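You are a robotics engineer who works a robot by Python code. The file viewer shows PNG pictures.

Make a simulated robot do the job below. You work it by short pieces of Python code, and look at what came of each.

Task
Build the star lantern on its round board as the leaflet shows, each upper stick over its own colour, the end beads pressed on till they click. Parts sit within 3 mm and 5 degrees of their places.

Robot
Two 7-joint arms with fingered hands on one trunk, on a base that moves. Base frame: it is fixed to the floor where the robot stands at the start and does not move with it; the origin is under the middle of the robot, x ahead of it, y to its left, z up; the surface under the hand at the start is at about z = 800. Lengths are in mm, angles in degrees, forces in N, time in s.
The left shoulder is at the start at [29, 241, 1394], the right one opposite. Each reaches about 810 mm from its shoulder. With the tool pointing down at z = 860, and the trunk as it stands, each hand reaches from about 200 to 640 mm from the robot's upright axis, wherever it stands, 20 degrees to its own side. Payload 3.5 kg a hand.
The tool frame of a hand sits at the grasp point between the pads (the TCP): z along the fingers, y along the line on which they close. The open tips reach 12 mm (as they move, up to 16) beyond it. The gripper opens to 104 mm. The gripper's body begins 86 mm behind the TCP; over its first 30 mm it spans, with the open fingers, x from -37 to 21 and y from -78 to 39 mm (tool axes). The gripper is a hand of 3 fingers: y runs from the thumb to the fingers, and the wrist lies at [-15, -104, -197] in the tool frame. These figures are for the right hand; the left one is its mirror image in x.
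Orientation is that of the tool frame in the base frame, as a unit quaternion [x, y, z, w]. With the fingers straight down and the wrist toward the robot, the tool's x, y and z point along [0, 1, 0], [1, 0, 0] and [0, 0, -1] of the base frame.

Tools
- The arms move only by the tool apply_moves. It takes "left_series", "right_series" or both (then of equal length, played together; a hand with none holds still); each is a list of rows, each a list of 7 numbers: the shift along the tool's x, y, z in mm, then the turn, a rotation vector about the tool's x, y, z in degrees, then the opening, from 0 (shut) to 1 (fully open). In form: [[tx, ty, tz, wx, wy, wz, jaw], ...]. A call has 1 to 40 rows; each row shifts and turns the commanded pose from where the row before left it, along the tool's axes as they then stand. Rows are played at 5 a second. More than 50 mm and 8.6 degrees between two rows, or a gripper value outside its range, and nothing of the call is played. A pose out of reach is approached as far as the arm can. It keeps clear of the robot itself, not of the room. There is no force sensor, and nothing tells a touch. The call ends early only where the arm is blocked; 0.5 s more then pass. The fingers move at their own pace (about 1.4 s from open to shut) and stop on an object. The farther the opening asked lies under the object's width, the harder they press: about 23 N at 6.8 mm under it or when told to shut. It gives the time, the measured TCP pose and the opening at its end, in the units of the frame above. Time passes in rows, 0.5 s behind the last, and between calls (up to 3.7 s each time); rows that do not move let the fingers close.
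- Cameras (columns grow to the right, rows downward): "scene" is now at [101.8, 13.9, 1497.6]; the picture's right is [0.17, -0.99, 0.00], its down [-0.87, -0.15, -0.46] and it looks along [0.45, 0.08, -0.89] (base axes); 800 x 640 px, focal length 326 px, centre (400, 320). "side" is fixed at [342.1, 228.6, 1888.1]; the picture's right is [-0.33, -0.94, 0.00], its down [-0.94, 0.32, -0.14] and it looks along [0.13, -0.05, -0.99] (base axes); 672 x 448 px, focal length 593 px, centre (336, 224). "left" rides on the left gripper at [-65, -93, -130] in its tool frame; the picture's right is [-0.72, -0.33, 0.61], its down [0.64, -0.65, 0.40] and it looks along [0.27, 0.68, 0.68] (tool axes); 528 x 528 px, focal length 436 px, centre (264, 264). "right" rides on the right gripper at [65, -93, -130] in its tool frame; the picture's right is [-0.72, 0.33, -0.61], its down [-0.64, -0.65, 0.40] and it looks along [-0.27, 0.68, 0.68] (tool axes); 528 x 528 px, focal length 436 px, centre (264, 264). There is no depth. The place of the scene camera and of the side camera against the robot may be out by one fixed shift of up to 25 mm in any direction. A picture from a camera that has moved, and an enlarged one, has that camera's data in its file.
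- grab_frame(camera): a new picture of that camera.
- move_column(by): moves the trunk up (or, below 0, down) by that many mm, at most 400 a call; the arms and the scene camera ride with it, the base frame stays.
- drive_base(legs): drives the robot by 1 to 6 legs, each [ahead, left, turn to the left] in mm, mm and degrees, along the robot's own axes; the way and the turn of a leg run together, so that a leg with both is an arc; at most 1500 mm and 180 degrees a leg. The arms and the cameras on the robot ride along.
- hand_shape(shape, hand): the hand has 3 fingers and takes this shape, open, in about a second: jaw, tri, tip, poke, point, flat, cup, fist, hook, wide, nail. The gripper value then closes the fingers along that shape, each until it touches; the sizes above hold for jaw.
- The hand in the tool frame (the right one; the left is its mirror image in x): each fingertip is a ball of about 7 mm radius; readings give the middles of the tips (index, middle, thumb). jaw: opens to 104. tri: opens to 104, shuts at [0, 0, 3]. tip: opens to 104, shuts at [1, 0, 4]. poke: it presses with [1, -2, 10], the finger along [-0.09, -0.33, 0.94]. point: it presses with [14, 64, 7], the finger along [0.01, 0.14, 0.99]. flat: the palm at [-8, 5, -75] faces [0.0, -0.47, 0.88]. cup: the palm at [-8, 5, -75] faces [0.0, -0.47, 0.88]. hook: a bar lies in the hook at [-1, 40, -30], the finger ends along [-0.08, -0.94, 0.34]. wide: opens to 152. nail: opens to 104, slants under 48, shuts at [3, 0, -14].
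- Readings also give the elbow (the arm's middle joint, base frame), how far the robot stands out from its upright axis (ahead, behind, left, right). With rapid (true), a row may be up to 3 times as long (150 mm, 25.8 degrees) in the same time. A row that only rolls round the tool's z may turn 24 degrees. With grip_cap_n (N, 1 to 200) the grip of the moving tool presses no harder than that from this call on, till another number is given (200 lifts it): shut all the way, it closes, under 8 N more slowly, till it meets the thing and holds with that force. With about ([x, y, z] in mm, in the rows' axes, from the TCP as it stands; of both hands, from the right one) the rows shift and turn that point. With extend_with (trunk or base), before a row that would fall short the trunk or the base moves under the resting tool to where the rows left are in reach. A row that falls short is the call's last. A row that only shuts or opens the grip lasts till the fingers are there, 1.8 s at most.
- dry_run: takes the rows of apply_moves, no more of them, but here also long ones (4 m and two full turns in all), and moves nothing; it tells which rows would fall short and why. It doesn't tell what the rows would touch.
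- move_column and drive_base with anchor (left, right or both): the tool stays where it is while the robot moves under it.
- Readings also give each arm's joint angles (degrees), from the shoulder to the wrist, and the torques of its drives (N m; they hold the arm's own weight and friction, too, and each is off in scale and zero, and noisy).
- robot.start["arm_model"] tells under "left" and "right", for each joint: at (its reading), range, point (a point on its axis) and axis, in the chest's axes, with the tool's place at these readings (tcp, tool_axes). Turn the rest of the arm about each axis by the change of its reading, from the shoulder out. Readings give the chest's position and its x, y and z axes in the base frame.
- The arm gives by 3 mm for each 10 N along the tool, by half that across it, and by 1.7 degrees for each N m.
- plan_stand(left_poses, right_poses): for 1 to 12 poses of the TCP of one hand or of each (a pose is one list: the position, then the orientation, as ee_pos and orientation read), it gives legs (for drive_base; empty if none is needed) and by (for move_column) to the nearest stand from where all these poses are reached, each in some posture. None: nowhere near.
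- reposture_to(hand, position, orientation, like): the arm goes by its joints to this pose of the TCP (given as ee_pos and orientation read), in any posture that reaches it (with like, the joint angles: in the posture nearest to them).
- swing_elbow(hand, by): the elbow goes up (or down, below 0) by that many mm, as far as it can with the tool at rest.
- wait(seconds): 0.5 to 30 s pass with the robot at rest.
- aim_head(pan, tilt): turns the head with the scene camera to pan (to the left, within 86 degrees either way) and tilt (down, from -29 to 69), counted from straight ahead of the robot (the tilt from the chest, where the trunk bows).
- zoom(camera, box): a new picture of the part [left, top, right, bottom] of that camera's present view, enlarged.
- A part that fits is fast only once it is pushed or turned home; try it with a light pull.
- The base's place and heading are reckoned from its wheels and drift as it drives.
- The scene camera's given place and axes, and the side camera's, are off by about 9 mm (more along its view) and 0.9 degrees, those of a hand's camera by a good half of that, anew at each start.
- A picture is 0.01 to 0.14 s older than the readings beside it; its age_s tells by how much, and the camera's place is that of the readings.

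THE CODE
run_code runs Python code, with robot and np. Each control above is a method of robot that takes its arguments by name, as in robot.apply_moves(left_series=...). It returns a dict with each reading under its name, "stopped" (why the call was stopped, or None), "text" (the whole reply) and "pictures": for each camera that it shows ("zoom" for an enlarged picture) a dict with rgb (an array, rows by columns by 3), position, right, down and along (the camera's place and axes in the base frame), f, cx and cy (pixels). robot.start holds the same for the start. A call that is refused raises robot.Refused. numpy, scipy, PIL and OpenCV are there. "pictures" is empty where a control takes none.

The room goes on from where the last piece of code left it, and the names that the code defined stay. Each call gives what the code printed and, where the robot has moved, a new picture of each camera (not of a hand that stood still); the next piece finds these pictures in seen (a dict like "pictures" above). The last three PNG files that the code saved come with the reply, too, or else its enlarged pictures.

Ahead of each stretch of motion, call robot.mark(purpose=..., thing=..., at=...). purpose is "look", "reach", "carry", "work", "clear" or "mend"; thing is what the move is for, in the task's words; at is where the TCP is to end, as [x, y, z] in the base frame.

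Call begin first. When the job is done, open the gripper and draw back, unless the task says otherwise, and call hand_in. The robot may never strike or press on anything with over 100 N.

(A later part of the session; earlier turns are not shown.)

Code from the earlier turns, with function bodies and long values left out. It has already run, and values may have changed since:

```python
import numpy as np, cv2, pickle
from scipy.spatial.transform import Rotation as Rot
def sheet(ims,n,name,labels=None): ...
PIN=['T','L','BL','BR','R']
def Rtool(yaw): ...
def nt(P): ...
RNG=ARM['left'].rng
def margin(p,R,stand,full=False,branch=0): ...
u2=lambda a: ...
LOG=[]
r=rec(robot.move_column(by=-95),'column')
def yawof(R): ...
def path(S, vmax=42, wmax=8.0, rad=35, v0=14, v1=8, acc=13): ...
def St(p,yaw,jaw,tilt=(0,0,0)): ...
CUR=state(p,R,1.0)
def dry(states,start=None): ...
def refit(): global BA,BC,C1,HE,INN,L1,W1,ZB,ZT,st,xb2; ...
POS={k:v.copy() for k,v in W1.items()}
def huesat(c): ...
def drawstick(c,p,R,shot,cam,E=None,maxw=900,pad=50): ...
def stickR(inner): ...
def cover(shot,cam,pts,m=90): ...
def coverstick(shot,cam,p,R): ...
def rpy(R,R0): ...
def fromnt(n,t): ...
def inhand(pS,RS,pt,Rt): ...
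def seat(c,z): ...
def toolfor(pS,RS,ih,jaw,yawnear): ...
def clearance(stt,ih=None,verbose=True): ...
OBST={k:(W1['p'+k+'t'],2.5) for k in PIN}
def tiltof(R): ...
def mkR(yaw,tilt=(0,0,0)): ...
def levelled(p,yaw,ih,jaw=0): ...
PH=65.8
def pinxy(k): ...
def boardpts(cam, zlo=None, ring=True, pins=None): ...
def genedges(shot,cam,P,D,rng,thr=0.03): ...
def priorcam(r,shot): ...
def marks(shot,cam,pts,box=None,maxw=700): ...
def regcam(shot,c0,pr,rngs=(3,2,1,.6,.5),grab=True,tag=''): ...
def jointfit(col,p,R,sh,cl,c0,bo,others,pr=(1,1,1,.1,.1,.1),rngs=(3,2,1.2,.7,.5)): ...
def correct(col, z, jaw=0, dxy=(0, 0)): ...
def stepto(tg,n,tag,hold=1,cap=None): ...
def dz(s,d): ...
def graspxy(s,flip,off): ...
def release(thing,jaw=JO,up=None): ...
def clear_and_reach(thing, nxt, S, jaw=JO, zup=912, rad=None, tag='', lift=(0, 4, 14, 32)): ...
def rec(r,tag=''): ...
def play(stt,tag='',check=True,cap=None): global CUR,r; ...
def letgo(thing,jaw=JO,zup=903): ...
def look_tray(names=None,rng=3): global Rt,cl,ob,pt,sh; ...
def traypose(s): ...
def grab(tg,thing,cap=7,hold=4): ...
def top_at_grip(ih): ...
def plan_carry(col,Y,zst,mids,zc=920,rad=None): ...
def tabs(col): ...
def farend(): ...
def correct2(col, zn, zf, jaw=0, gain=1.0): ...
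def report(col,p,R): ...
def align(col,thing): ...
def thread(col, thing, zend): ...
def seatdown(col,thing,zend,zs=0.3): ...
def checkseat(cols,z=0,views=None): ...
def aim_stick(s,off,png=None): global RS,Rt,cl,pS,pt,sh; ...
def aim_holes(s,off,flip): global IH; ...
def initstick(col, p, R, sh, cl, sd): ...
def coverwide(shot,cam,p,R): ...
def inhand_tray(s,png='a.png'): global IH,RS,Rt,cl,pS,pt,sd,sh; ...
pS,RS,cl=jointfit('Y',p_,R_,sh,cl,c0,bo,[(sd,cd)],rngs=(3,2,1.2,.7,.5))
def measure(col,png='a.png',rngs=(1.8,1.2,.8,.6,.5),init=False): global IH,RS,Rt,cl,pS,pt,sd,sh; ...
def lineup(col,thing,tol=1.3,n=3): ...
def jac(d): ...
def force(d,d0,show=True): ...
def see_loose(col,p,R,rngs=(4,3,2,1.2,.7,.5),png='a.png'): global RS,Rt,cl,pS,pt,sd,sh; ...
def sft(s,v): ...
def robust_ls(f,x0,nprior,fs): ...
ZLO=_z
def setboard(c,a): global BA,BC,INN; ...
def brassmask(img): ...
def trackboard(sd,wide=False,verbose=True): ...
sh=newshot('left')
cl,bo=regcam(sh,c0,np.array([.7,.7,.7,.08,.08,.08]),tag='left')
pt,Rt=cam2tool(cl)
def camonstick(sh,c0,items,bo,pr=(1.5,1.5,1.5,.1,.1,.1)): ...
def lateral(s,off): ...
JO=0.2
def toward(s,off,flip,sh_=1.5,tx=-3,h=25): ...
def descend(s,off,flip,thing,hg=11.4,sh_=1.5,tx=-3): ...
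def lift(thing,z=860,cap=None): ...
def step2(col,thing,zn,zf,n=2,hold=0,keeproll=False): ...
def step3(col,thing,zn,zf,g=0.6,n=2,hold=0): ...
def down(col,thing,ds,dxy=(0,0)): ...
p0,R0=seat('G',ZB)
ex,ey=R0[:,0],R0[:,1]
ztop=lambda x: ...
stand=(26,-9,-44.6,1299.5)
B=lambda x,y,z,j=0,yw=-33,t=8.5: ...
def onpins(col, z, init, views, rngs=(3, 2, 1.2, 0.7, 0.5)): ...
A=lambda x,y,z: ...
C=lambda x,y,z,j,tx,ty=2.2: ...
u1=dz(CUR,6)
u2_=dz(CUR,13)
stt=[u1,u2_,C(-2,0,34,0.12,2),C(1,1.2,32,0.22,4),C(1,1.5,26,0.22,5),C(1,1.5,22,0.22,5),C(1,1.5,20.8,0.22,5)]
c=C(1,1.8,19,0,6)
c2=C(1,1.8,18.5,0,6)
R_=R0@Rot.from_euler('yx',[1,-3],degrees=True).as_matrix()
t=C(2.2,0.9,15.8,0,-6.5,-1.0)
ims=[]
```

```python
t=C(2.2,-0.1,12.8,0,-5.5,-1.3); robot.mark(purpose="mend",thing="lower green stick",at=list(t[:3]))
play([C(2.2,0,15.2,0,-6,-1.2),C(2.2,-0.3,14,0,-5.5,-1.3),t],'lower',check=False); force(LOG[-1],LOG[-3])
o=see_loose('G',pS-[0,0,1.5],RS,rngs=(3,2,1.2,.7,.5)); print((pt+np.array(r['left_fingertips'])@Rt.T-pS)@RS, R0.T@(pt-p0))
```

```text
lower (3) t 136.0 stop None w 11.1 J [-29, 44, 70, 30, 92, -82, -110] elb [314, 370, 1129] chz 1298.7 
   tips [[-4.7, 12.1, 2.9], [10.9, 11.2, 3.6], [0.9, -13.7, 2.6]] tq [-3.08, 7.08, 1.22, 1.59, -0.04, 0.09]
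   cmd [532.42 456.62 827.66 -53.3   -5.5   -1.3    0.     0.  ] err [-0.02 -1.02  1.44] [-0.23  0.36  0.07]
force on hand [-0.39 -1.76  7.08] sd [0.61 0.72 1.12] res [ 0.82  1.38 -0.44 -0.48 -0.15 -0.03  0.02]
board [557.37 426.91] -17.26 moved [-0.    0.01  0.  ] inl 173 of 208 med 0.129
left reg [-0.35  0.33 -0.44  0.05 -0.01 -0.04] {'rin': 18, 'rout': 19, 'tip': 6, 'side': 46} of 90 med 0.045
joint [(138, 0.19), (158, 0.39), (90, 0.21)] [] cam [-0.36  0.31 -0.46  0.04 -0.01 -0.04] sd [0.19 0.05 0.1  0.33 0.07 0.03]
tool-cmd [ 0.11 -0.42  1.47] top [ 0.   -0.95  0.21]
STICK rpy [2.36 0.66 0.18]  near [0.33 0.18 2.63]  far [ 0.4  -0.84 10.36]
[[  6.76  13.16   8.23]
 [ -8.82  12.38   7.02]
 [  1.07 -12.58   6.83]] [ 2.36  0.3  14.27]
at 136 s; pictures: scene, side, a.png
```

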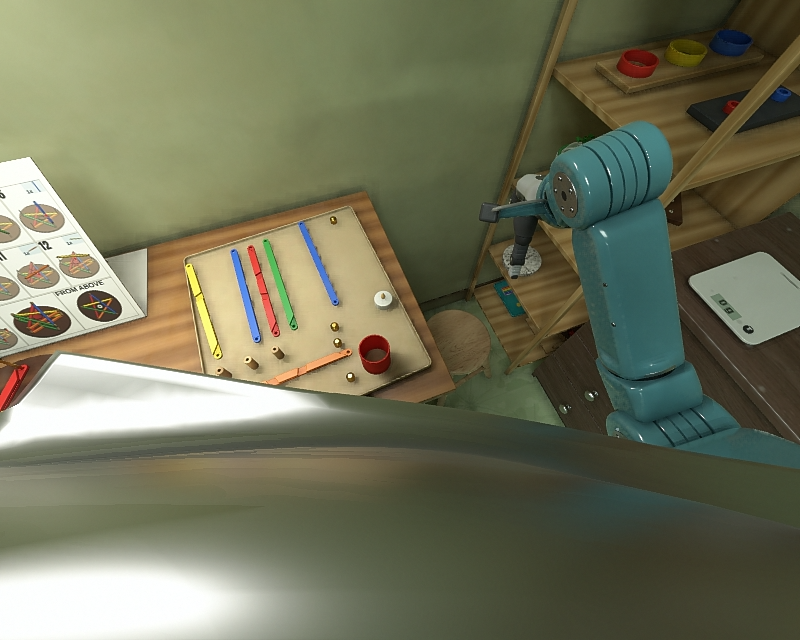

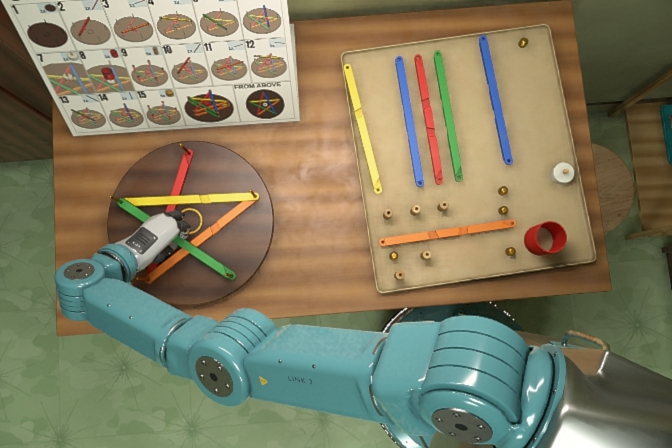

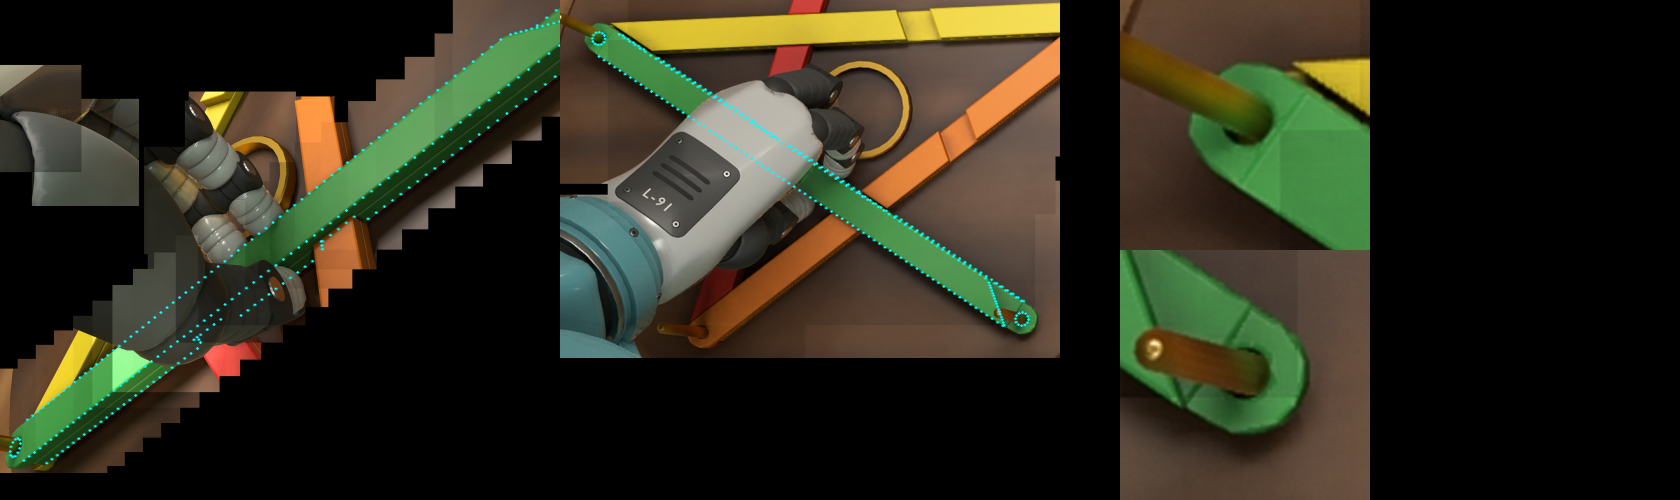

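```python
a=dz(CUR,1.5); a[7]=0.2; top=St([*(CUR[:2]+[-3,-8]),880],-55,0.2,(-2,0,0))
robot.mark(purpose="clear",thing="lower green stick",at=list(top[:3]))
play([a,dz(a,4),dz(a,13),CUR*0+a+(top-a)*0.6,top],'let go',check=False)
o=see_loose('G',p0+[0,0,1],R0,rngs=(3,2,1.2,.7,.5))
```

```text
let go (5) t 137.4 stop None w 19.2 J [-40, 37, 72, 58, 93, -82, -93] elb [258, 382, 1130] chz 1300.1 
   tips [[-5.0, 16.7, 4.2], [11.3, 18.1, 4.0], [0.2, -18.1, 2.9]] tq [-3.96, 7.09, 4.77, 2.4, 0.74, -0.22]
   cmd [529.42 448.62 880.   -55.    -2.     0.     0.     0.2 ] err [-1.42 -0.52  1.2 ] [ 0.37 -0.16  0.08]
board [557.35 426.89] -17.26 moved [-0.03 -0.02  0.  ] inl 162 of 209 med 0.13
left reg [-0.34  0.93 -0.15  0.    0.02 -0.01] {'rin': 33, 'tip': 7, 'side': 33, 'rout': 32} of 109 med 0.035
joint [(156, 0.59), (171, 0.43), (109, 0.16)] [] cam [-0.25  0.88 -0.13 -0.01 -0.   -0.  ] sd [0.27 0.05 0.12 0.36 0.09 0.02]
tool-cmd [-0.79  0.15 -0.24] top [ 0.15 -5.38 54.45]
STICK rpy [ 1.56  0.12 -0.24]  near [ 0.47 -0.06  0.08]  far [0.48 0.81 5.6 ]
at 137 s; pictures: scene, left, side, a.png
```

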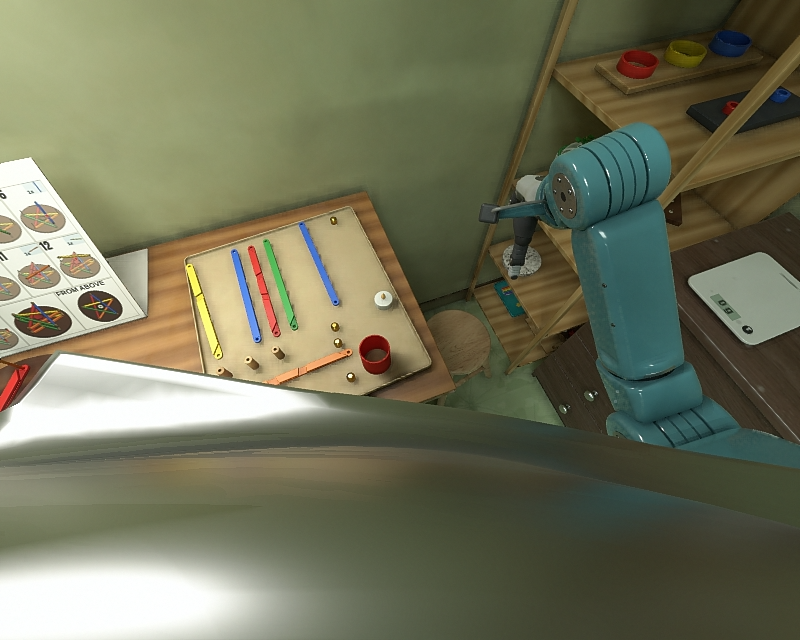

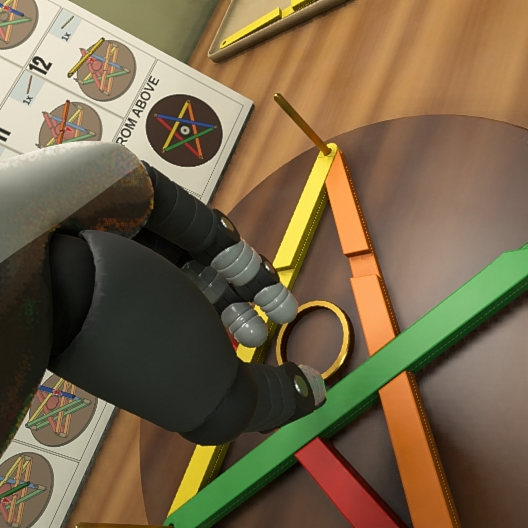

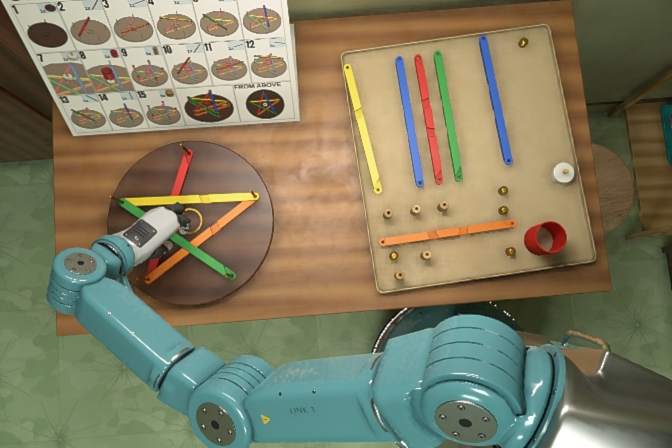

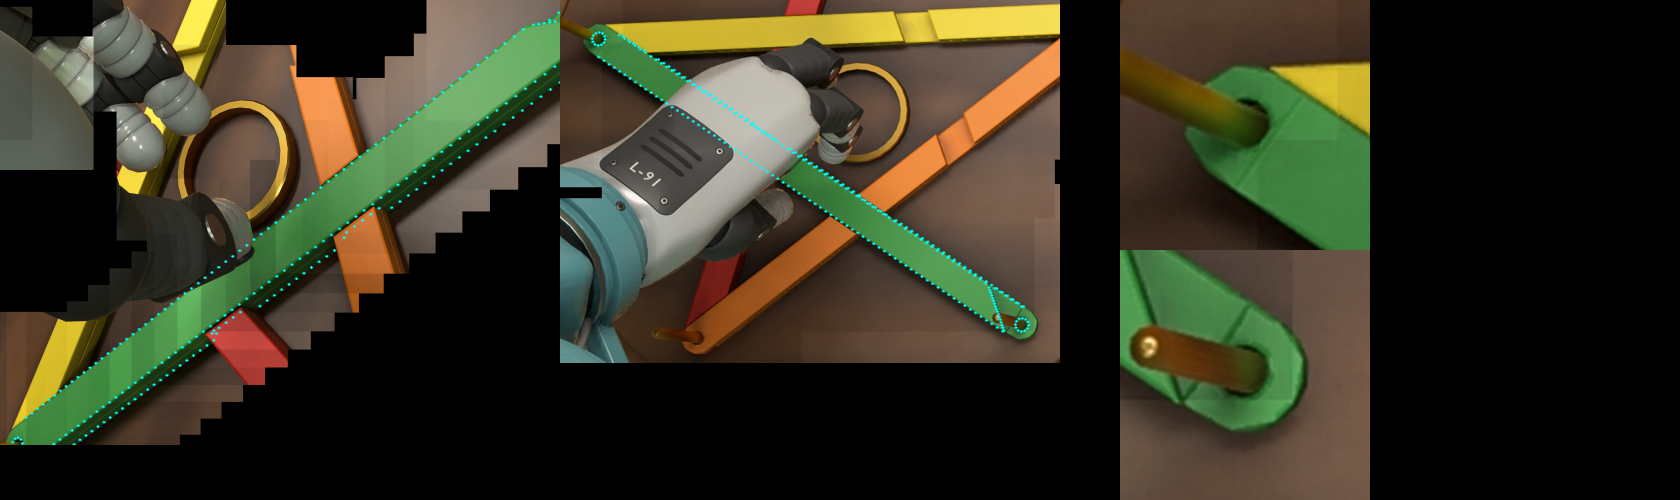

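```python
ZLO.update(L=11,BR=6); ROLLP=3
for k in PIN: OBST[k]=(np.r_[pinxy(k),ZB+PH],2.5)
tg=toward('B1',-2,0,-1.0,1.5); up=St([*(CUR[:2]+[0,-15]),915],CUR[3]-3,JO); mid=St([575,200,915],-80,JO,(1,0,0)); ab=dz(tg,45)
stt=path([CUR,up,mid,ab,tg],rad=[25,100,35]); clearance(stt); print(len(stt),dry(stt))
pb,Rb=seat('B',ZB); print(margin(pb+[0,0,15],Rtool(91),stand,True), margin(pb+[0,0,90],Rtool(91),stand,True), margin(pb+[0,0,15],Rtool(-89),stand,True),RNG)
robot.mark(purpose="reach",thing="lower blue stick",at=list(tg[:3]))
play(stt,'toB1')
ims,labs=look_tray(rng=4); sheet(ims,6,'a.png',labs)
```

```text
clear {'R': 21}
16 every row is in reach

(np.float64(32.767985342162774), array([ 52.06,  10.32, 114.23,  90.  , -69.28, -44.4 ,  31.96]), array([ 426.83,   41.78, 1104.44])) (np.float64(34.81321011410063), array([ 64.12,  11.81, 111.81, 101.95, -72.29, -46.21,  19.98]), array([ 456.92,   23.41, 1156.34])) (np.float64(19.34929346013999), array([  16.3 ,   77.44, -113.86,   34.35, -143.15,  -74.8 , -151.29]), array([ 426.8 ,  335.2 , 1207.81])) [[ -66.  170.]
 [ -23.  147.]
 [-147.  147.]
 [   2.  144.]
 [-164.  164.]
 [-115.  115.]
 [-172.  172.]]
toB1 (16) t 141.0 stop None w 19.1 J [10, 39, 0, 76, 73, -73, -72] elb [394, 226, 1073] chz 1300.1 
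   tips [[-5.0, 16.7, 4.2], [11.3, 18.1, 4.0], [0.2, -18.1, 2.9]] tq [5.65, 6.02, 3.99, 3.77, 0.5, 0.3]
   cmd [ 597.88   -9.65  828.95 -101.47    1.5     0.      0.      0.2 ] err [-1.98 -0.75  0.15] [ 0.12  0.07 -0.11]
tray ['B1f', 'R2f', 'R2n', 'G1n', 'B2n'] [ 0.53  0.61  0.46  0.01 -0.05  0.02] tool-cmd [-0.79 -0.76 -1.26] [ 0.05  0.19 -0.08]
at 141 s; pictures: scene, left, side, a.png
```

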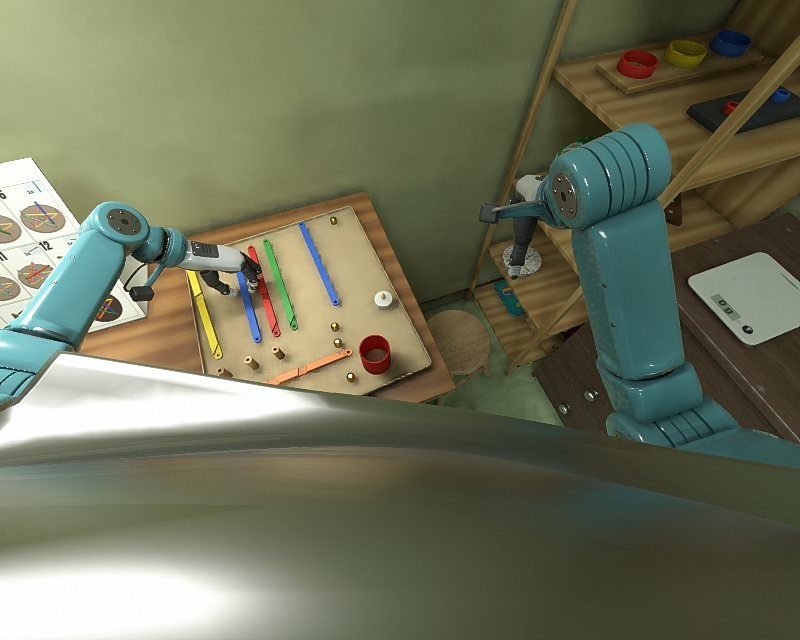

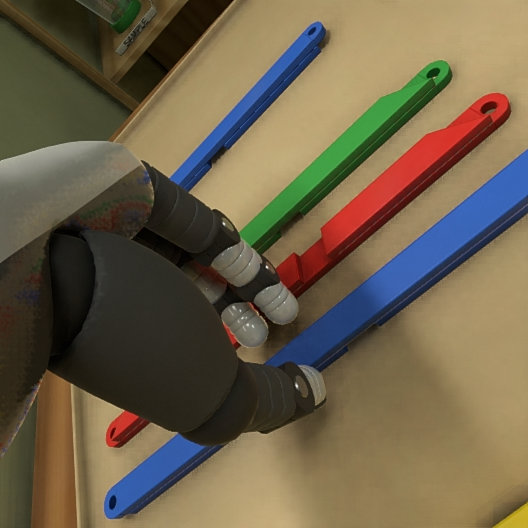

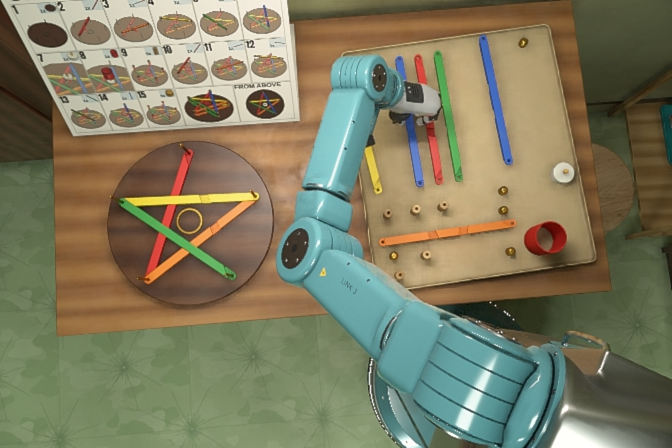

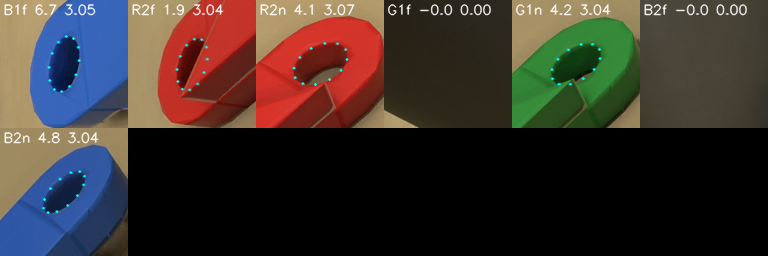

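```python
descend('B1',-2,0,'lower blue stick',hg=11.5,sh_=-1.2,tx=1.5); force(LOG[-1],LOG[-2])
p0,R0=traypose('B1'); print((pt+np.array(r['left_fingertips'])@Rt.T-p0)@R0)
```

```text
down (4) t 142.3 stop None w 19.2 J [12, 39, 0, 73, 73, -72, -75] elb [396, 224, 1068] chz 1300.1 
   tips [[-5.0, 16.7, 4.2], [10.9, 16.1, 4.6], [0.2, -18.1, 2.9]] tq [4.68, 6.1, 3.1, 2.67, 0.09, 0.16]
   cmd [ 598.7    -8.7   816.71 -101.56    1.45   -0.19   -0.      0.2 ] err [ 0.1  -1.6   1.09] [-0.08  0.05 -0.08]
tray ['B1f', 'R2f', 'R2n', 'G1n', 'B2n'] [ 0.02  0.66 -0.45 -0.01 -0.03 -0.02] tool-cmd [ 0.62 -0.58  0.66] [ 0.   -0.02 -0.15]
TCP in stick frame [ 0.66 -1.65 13.42] want [ 2.  -1.2 11.5]
force on hand [-0.15 -0.81  3.05] sd [0.44 0.64 0.92] res [ 0.38  0.2  -0.32 -0.17  0.04 -0.04 -0.04]
[[  5.66  14.94   8.82]
 [-10.24  14.31   8.37]
 [  0.49 -19.82  10.98]]
at 142 s; pictures: scene, left, side, 2834_zoom.png, 2835_zoom.png, 2836_zoom.png
```

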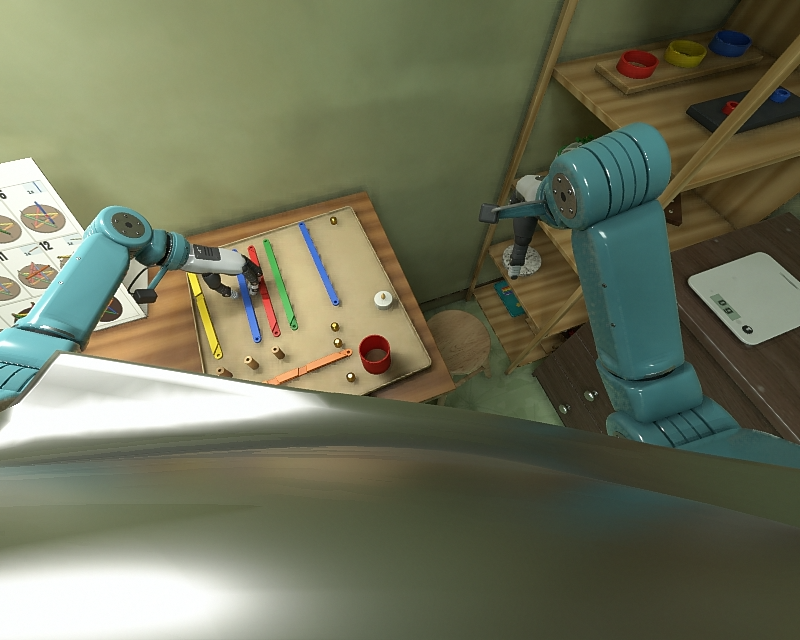

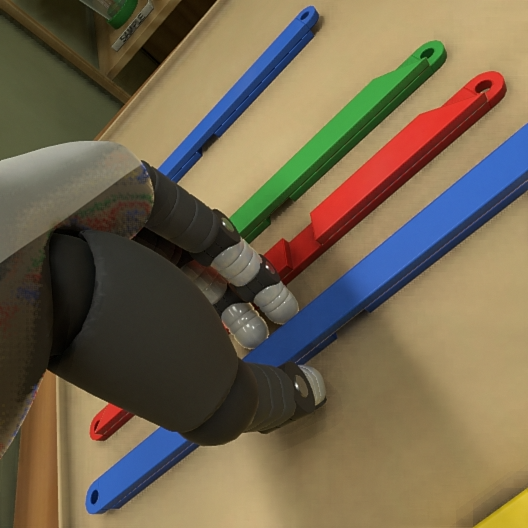

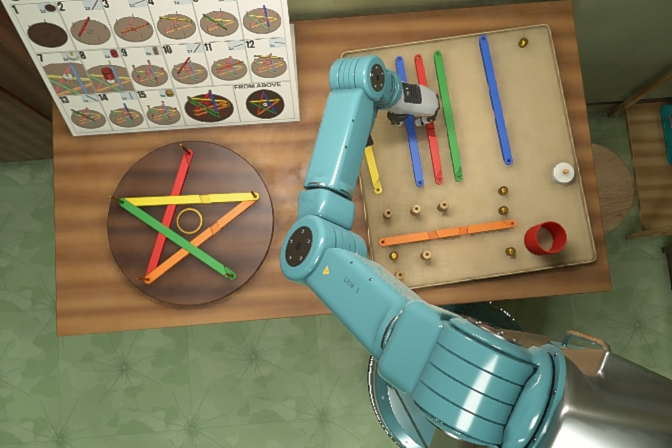

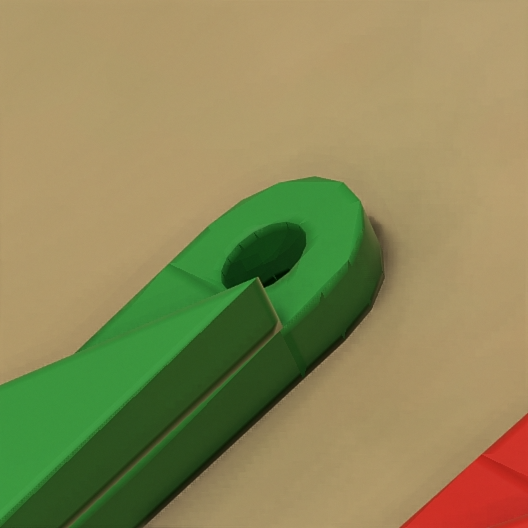

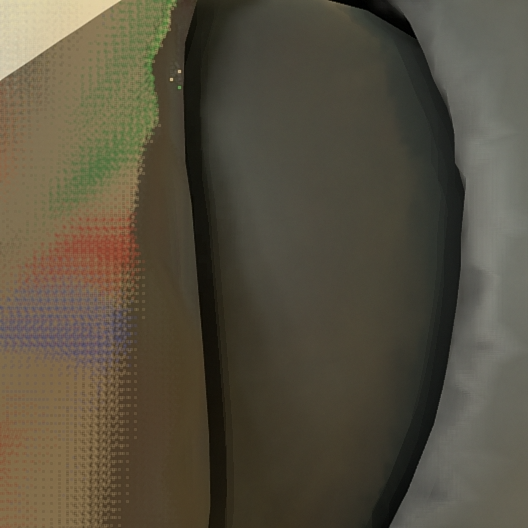

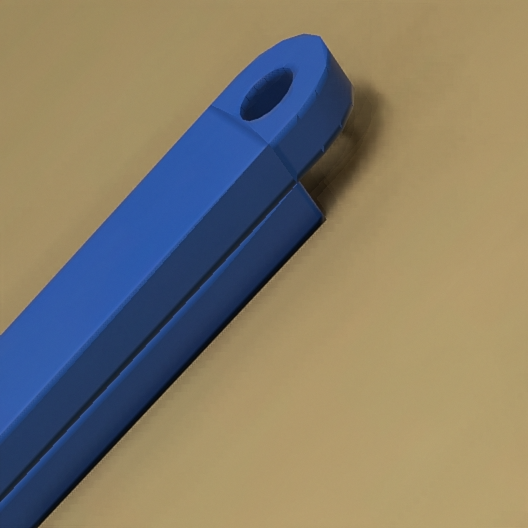

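```python
c=sft(CUR,np.r_[1.2*u2(CUR[3]),-0.6]); c[4]=-0.3; c0_=c.copy(); c[7]=0
robot.mark(purpose="reach",thing="lower blue stick",at=list(c[:3]))
play([c0_]+[c]*4,'close',check=False,cap=7)
IH=inhand(p0+R0@[0,-1.5,0],R0,pt+np.r_[1.2*u2(CUR[3]),-0.7],mkR(yawof(Rt),(-0.3,0,0)))
POS.pop('B1f'); POS.pop('B1n')
lift('lower blue stick',862,cap=9)
inhand_tray('B1')
```

```text
close (5) t 144.1 stop None w 6.1 J [11, 38, 0, 72, 74, -72, -76] elb [396, 225, 1069] chz 1300.1 
   tips [[-5.9, 9.9, 4.9], [12.1, 10.7, 4.1], [-0.6, -15.3, 4.1]] tq [4.61, 4.81, 2.5, 3.13, 0.78, 0.25]
   cmd [ 598.46   -9.88  816.11 -101.56   -0.3    -0.19   -0.      0.  ] err [-0.36 -1.72  1.99] [ 0.2   0.31 -0.19]
lift (5) t 145.5 stop None w 6.6 J [9, 42, 2, 81, 75, -75, -69] elb [401, 240, 1077] chz 1300.1 
   tips [[-5.9, 9.9, 4.9], [12.1, 10.7, 4.1], [0.4, -13.5, 2.6]] tq [5.72, 6.49, 4.32, 3.25, 0.71, 0.16]
   cmd [ 598.46   -9.88  862.   -101.56   -0.3    -0.19   -0.      0.  ] err [ 0.44 -1.52 -0.1 ] [ 0.19  0.2  -0.19]
init [ 0.  -3.5 -1.   0. ] 111
joint [(136, 0.12), (90, 0.3), (0, None), (4, 0.42), (4, 0.38), (4, 0.8)] [(0, -1), (1, -1), (1, 1)] cam [-0.06  0.12  0.14 -0.04 -0.01 -0.04] sd [0.21 0.13 0.65 0.45 0.13 0.04]
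in hand moved [-1.58 -0.85 -0.51] [ 2.1  -0.97  2.9 ] top at grip [-0.15 -2.31  2.23]
at 146 s; pictures: scene, left, side, a.png
```

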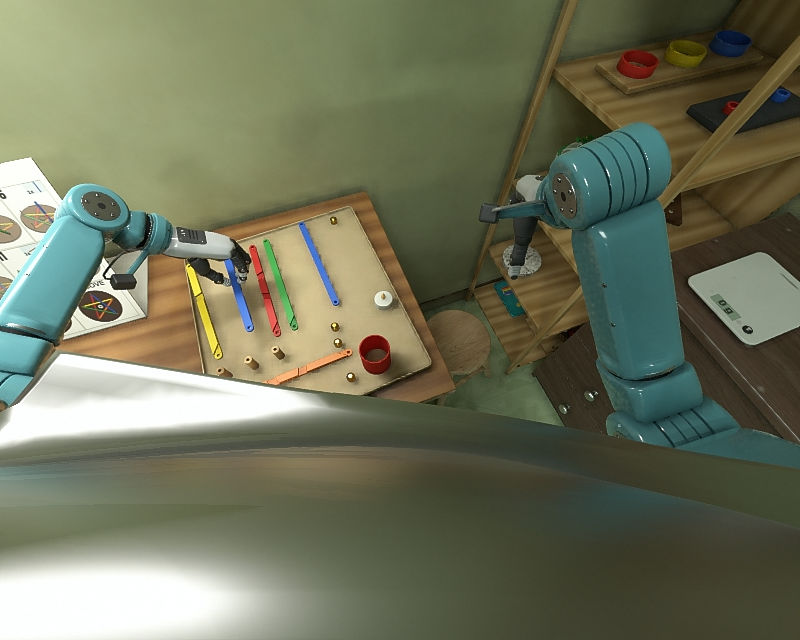

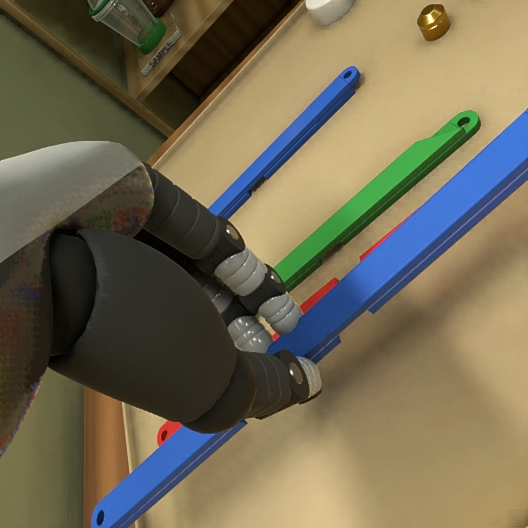

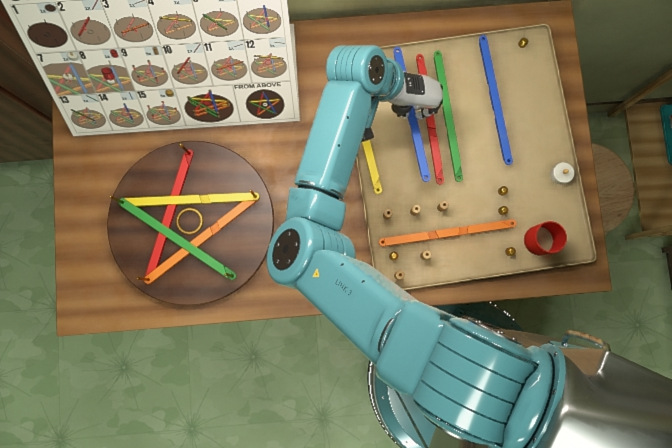

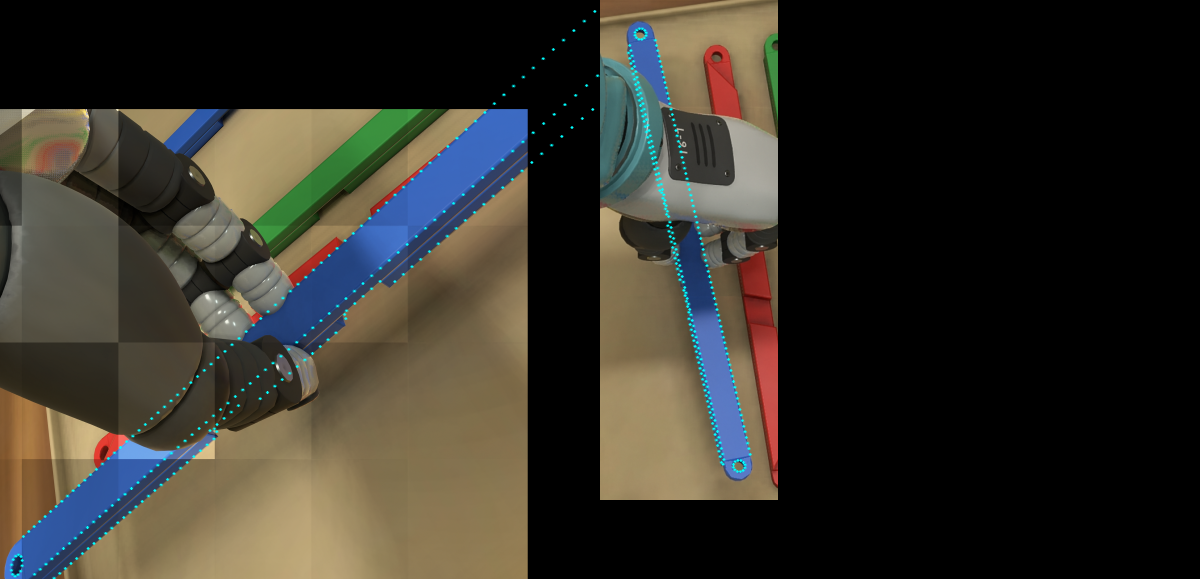

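```python
print(nt(CUR[:3]), nt(toolfor(*seat('B',ZB+78),IH,0,90)[:3]))
stt=plan_carry('B',90,ZB+72,[(520,250,-25),(455,420,55)],zc=918)
print(stt[:,:4].round(0))
```

```text
[581.42 142.14 862.  ] [440.   519.12 905.01]
clear {'T': 4, 'BR': 4, 'R': 23}
28 [557.21 390.64 899.01  87.93   1.82   0.92   0.01   0.  ] every row is in reach

[[ 598.  -10.  876. -102.]
 [ 597.   -5.  895.  -99.]
 [ 594.    6.  898.  -91.]
 [ 591.   19.  900.  -83.]
 [ 588.   31.  903.  -76.]
 [ 584.   43.  905.  -68.]
 [ 581.   55.  907.  -60.]
 [ 578.   67.  910.  -53.]
 [ 575.   79.  912.  -45.]
 [ 571.   91.  914.  -37.]
 [ 569.  105.  916.  -29.]
 [ 566.  119.  917.  -22.]
 [ 564.  135.  918.  -14.]
 [ 562.  153.  918.   -6.]
 [ 560.  170.  918.    2.]
 [ 558.  188.  918.    9.]
 [ 556.  205.  918.   17.]
 [ 554.  222.  918.   25.]
 [ 552.  240.  918.   32.]
 [ 550.  257.  918.   40.]
 [ 549.  276.  918.   48.]
 [ 549.  295.  918.   56.]
 [ 550.  317.  918.   63.]
 [ 552.  340.  918.   71.]
 [ 554.  363.  918.   79.]
 [ 556.  382.  918.   85.]
 [ 557.  391.  907.   88.]
 [ 557.  391.  899.   88.]]
at 146 s; pictures: scene, side
```

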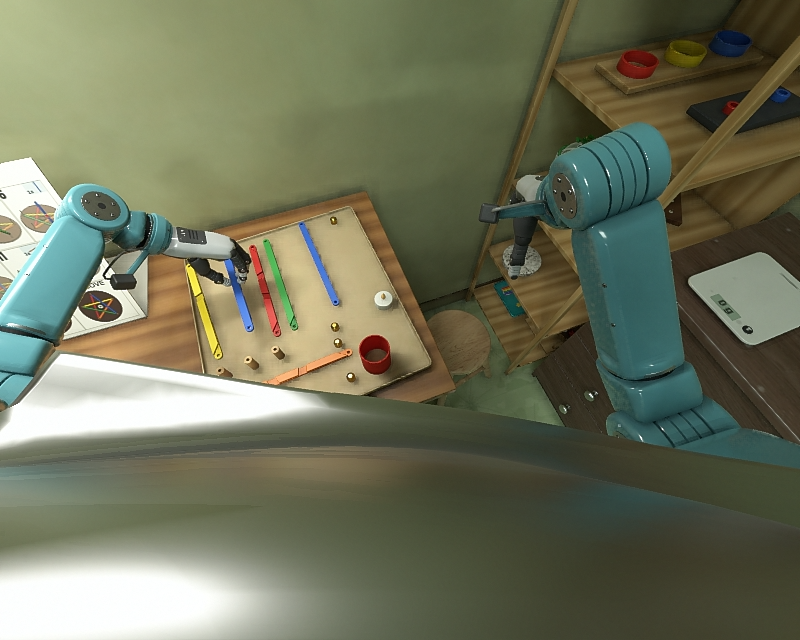

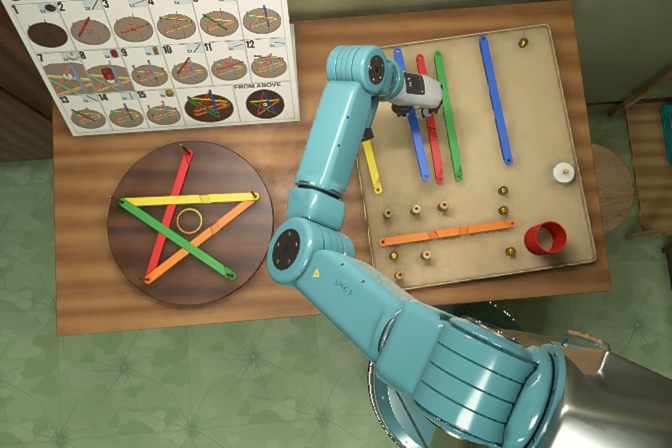

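```python
robot.mark(purpose="carry",thing="lower blue stick",at=list(stt[-1][:3]))
play(stt,'carryB1'); o=measure('B',init=True)
```

```text
carryB1 (28) t 151.6 stop None w 6.6 J [-8, 18, 61, 103, -15, -102, 69] elb [276, 246, 1023] chz 1299.6 
   tips [[-5.9, 9.9, 4.9], [12.1, 10.7, 4.1], [0.4, -13.5, 2.6]] tq [0.07, 6.3, 1.79, 4.67, -0.6, 0.45]
   cmd [557.21 390.64 899.01  87.93   1.82   0.92   0.01   0.  ] err [-1.11 -0.44 -0.81] [ 0.14 -0.16 -0.02]
board [557.46 426.92] -17.23 moved [0.11 0.02 0.03] inl 90 of 119 med 0.119
left reg [-0.32  0.07  0.14 -0.   -0.03 -0.1 ] {'rin': 19, 'rout': 14, 'tip': 7, 'side': 47} of 90 med 0.047
init [0.   0.25 1.   0.7 ] 155
joint [(167, 0.48), (142, 0.42), (90, 0.32), (4, 0.54), (4, 0.17), (4, 0.39)] [(0, -1), (1, -1), (1, 1)] cam [-0.65 -0.42  0.2  -0.11  0.05 -0.05] sd [0.07 0.08 0.16 0.4  0.08 0.03]
in hand moved [0.88 0.16 0.44] [-1.54  0.17 -0.12] top [-0.13 -1.84  2.64] tool-cmd [-0.99  0.23 -0.75] [ 0.23 -0.27 -0.03]
STICK rpy [-1.79 -0.09 -0.11]  near [-1.95  0.29 76.01]  far [-1.95  0.75 75.64]
at 152 s; pictures: scene, left, side, a.png
```

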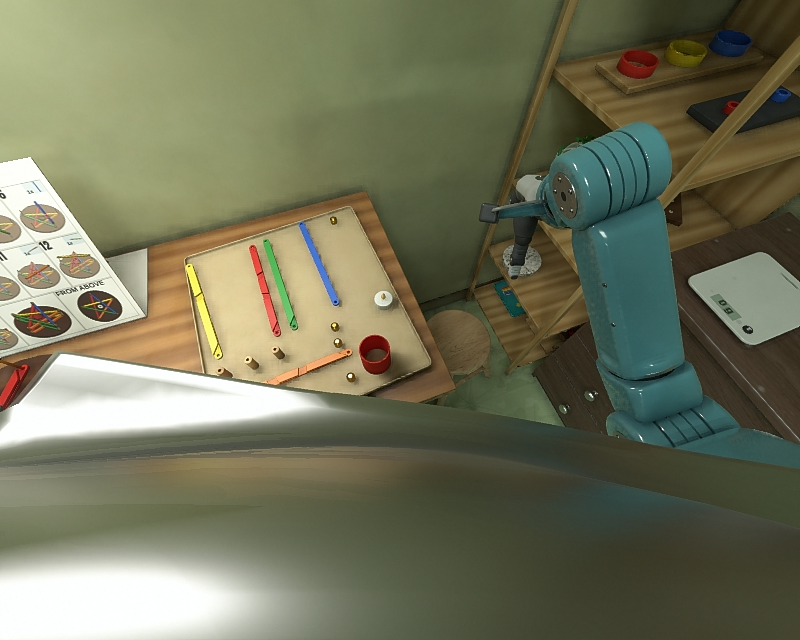

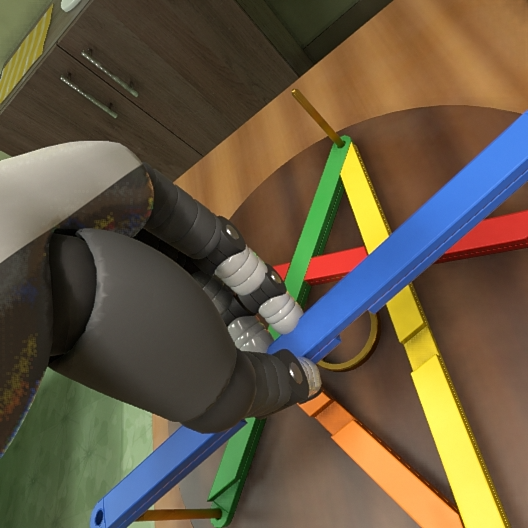

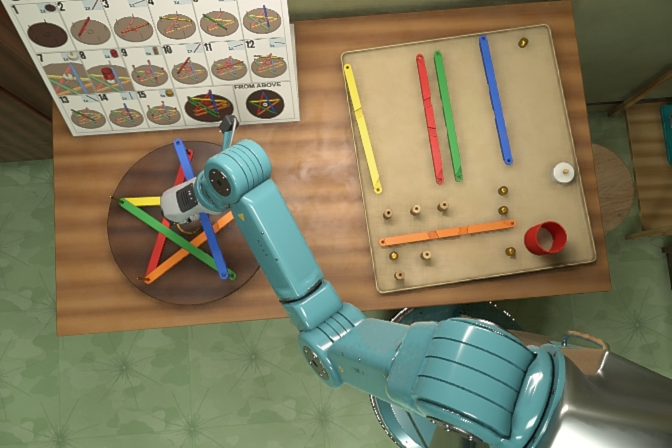

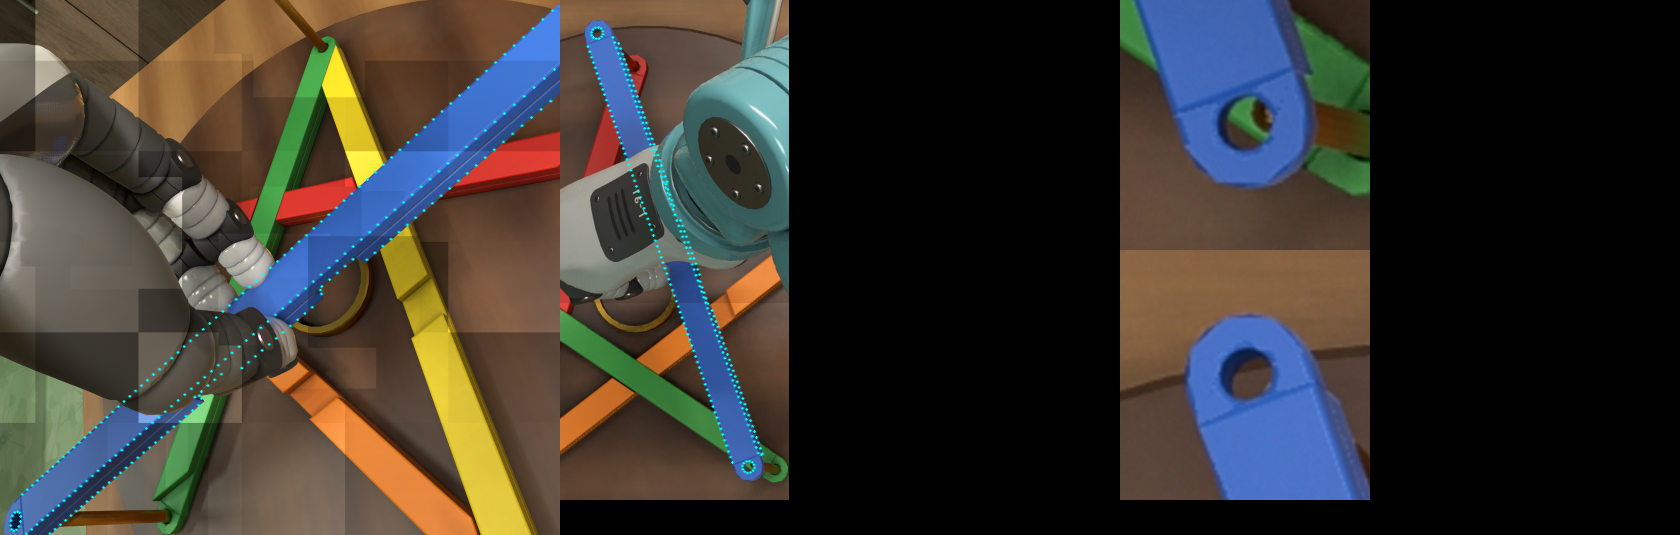

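```python
o=step2('B','lower blue stick',69.5,69.5)
```

```text
step (2) t 152.4 stop None w 6.2 J [-7, 18, 59, 102, -18, -101, 70] elb [275, 244, 1022] chz 1299.6 
   tips [[-5.9, 9.9, 4.9], [12.1, 10.7, 4.1], [0.6, -14.3, 4.2]] tq [0.49, 6.18, 1.98, 4.1, -0.59, 0.53]
   cmd [559.17 389.92 892.75  88.05   0.04   1.1    0.     0.  ] err [-0.57 -1.62  0.35] [-0.03 -0.29  0.22]
board [557.46 426.89] -17.25 moved [-0.   -0.02 -0.03] inl 106 of 124 med 0.116
left reg [-0.75 -0.18  0.75  0.03 -0.03 -0.06] {'rin': 20, 'rout': 21, 'tip': 9, 'side': 46} of 102 med 0.059
joint [(164, 0.57), (149, 0.51), (102, 0.34), (4, 0.4), (4, 1.5), (4, 0.28)] [(0, -1), (1, -1), (1, 1)] cam [-1.03 -0.64  0.86 -0.07  0.04 -0.03] sd [0.1  0.07 0.15 0.39 0.1  0.03]
in hand moved [0.23 0.12 0.36] [-0.11  0.82 -0.65] top [-0.06 -1.69  3.  ] tool-cmd [ 0.11 -0.75 -0.73] [ 0.14 -0.39  0.12]
STICK rpy [-0.02  0.7  -0.78]  near [ 0.94 -2.44 67.72]  far [ 0.98  0.79 70.61]
at 152 s; pictures: scene, left, side, a.png
```

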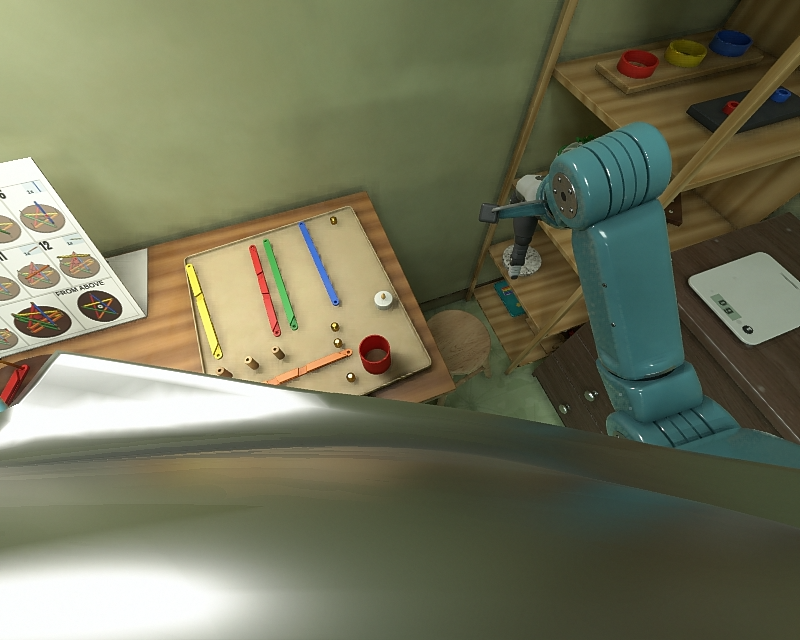

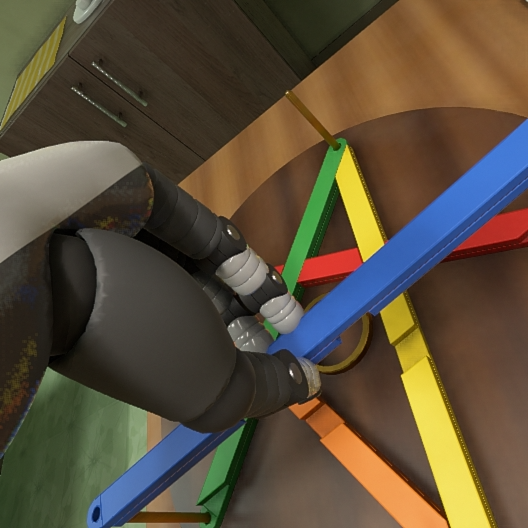

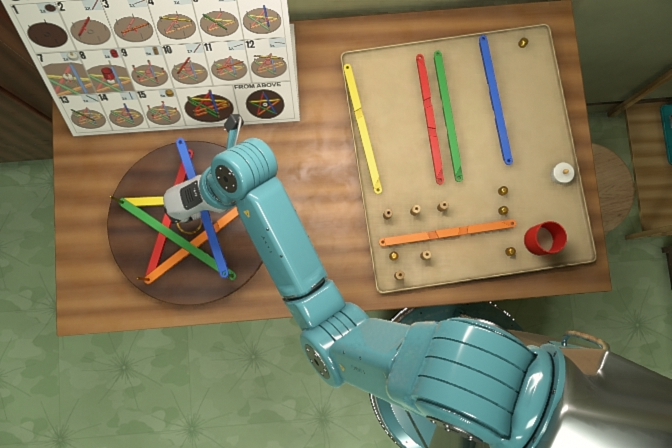

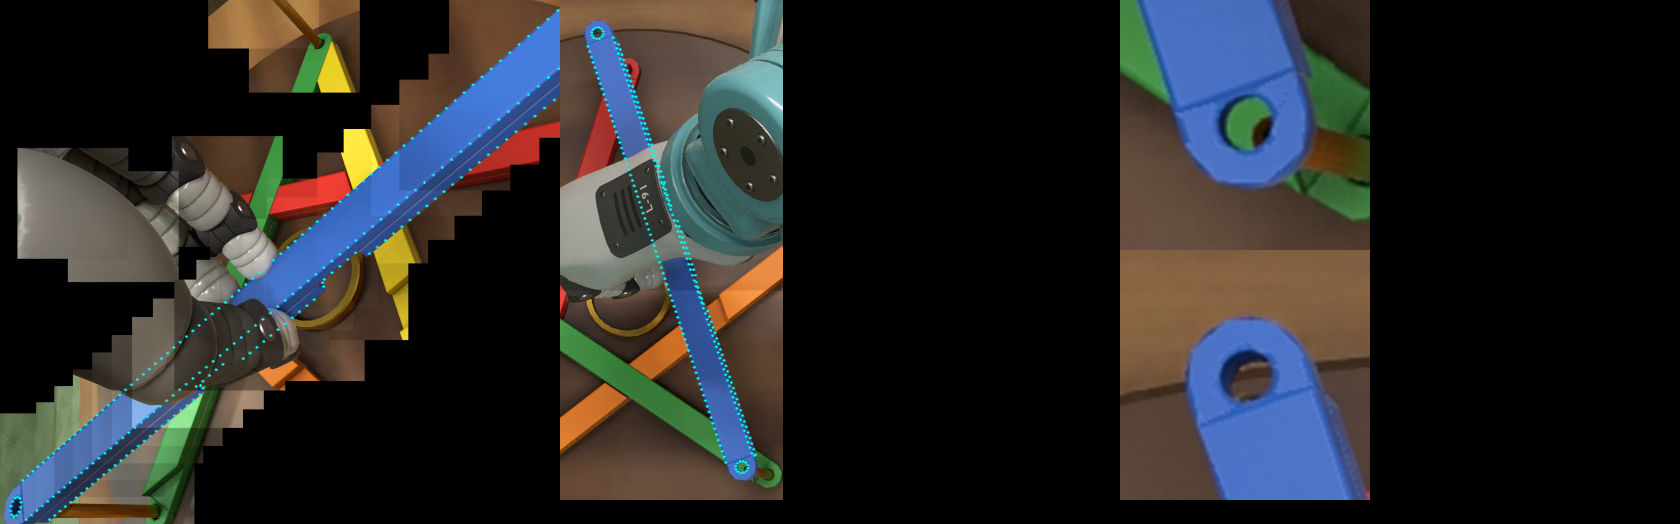

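```python
def step3(col,thing,zn,zf,g=0.6,n=2,hold=0,gy=1.0,bias=(0,0)):
    tg=correct2(col,zn,zf); tg[4]=CUR[4]; R0=seat(col,ZB)[1]
    tg[:2]+=(R0[:,:2]@np.array(bias,float))[:2]
    tg[:2]=CUR[:2]+(tg[:2]-CUR[:2])*g; tg[3]=CUR[3]+(tg[3]-CUR[3])*gy
    robot.mark(purpose="carry",thing=thing,at=list(tg[:3])); stepto(tg,n,'step',hold=hold); return measure(col)
o=step3('B','lower blue stick',66.3,66.3,g=0.75)
```

```text
step (2) t 153.0 stop None w 6.2 J [-7, 17, 59, 101, -18, -101, 71] elb [274, 240, 1021] chz 1299.6 
   tips [[-5.9, 9.9, 4.9], [12.1, 10.7, 4.1], [0.6, -14.3, 4.2]] tq [0.08, 6.2, 1.95, 4.59, -0.55, 0.56]
   cmd [558.35 390.52 889.88  88.82   0.04   0.4   -0.     0.  ] err [-1.15 -1.02 -0.88] [ 0.3  -0.06  0.2 ]
board [557.42 426.87] -17.26 moved [-0.04 -0.03 -0.01] inl 101 of 127 med 0.121
left reg [-0.94 -0.25  0.09  0.03 -0.04 -0.08] {'rin': 23, 'rout': 23, 'tip': 9, 'side': 44} of 101 med 0.057
joint [(163, 0.6), (144, 0.46), (101, 0.34), (4, 0.55), (4, 0.5), (4, 0.32)] [(0, -1), (1, -1), (1, 1)] cam [-1.17 -0.83  0.24 -0.1   0.03 -0.02] sd [0.08 0.07 0.15 0.4  0.09 0.03]
in hand moved [-0.21 -0.05 -0.02] [-0.4   0.07  0.04] top [-0.06 -1.68  2.98] tool-cmd [-0.62 -0.38 -0.35] [ 0.44 -0.1   0.08]
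STICK rpy [-0.73  0.36  0.1 ]  near [-0.24  0.32 65.95]  far [-0.23 -0.06 67.46]
at 153 s; pictures: scene, side, a.png
```

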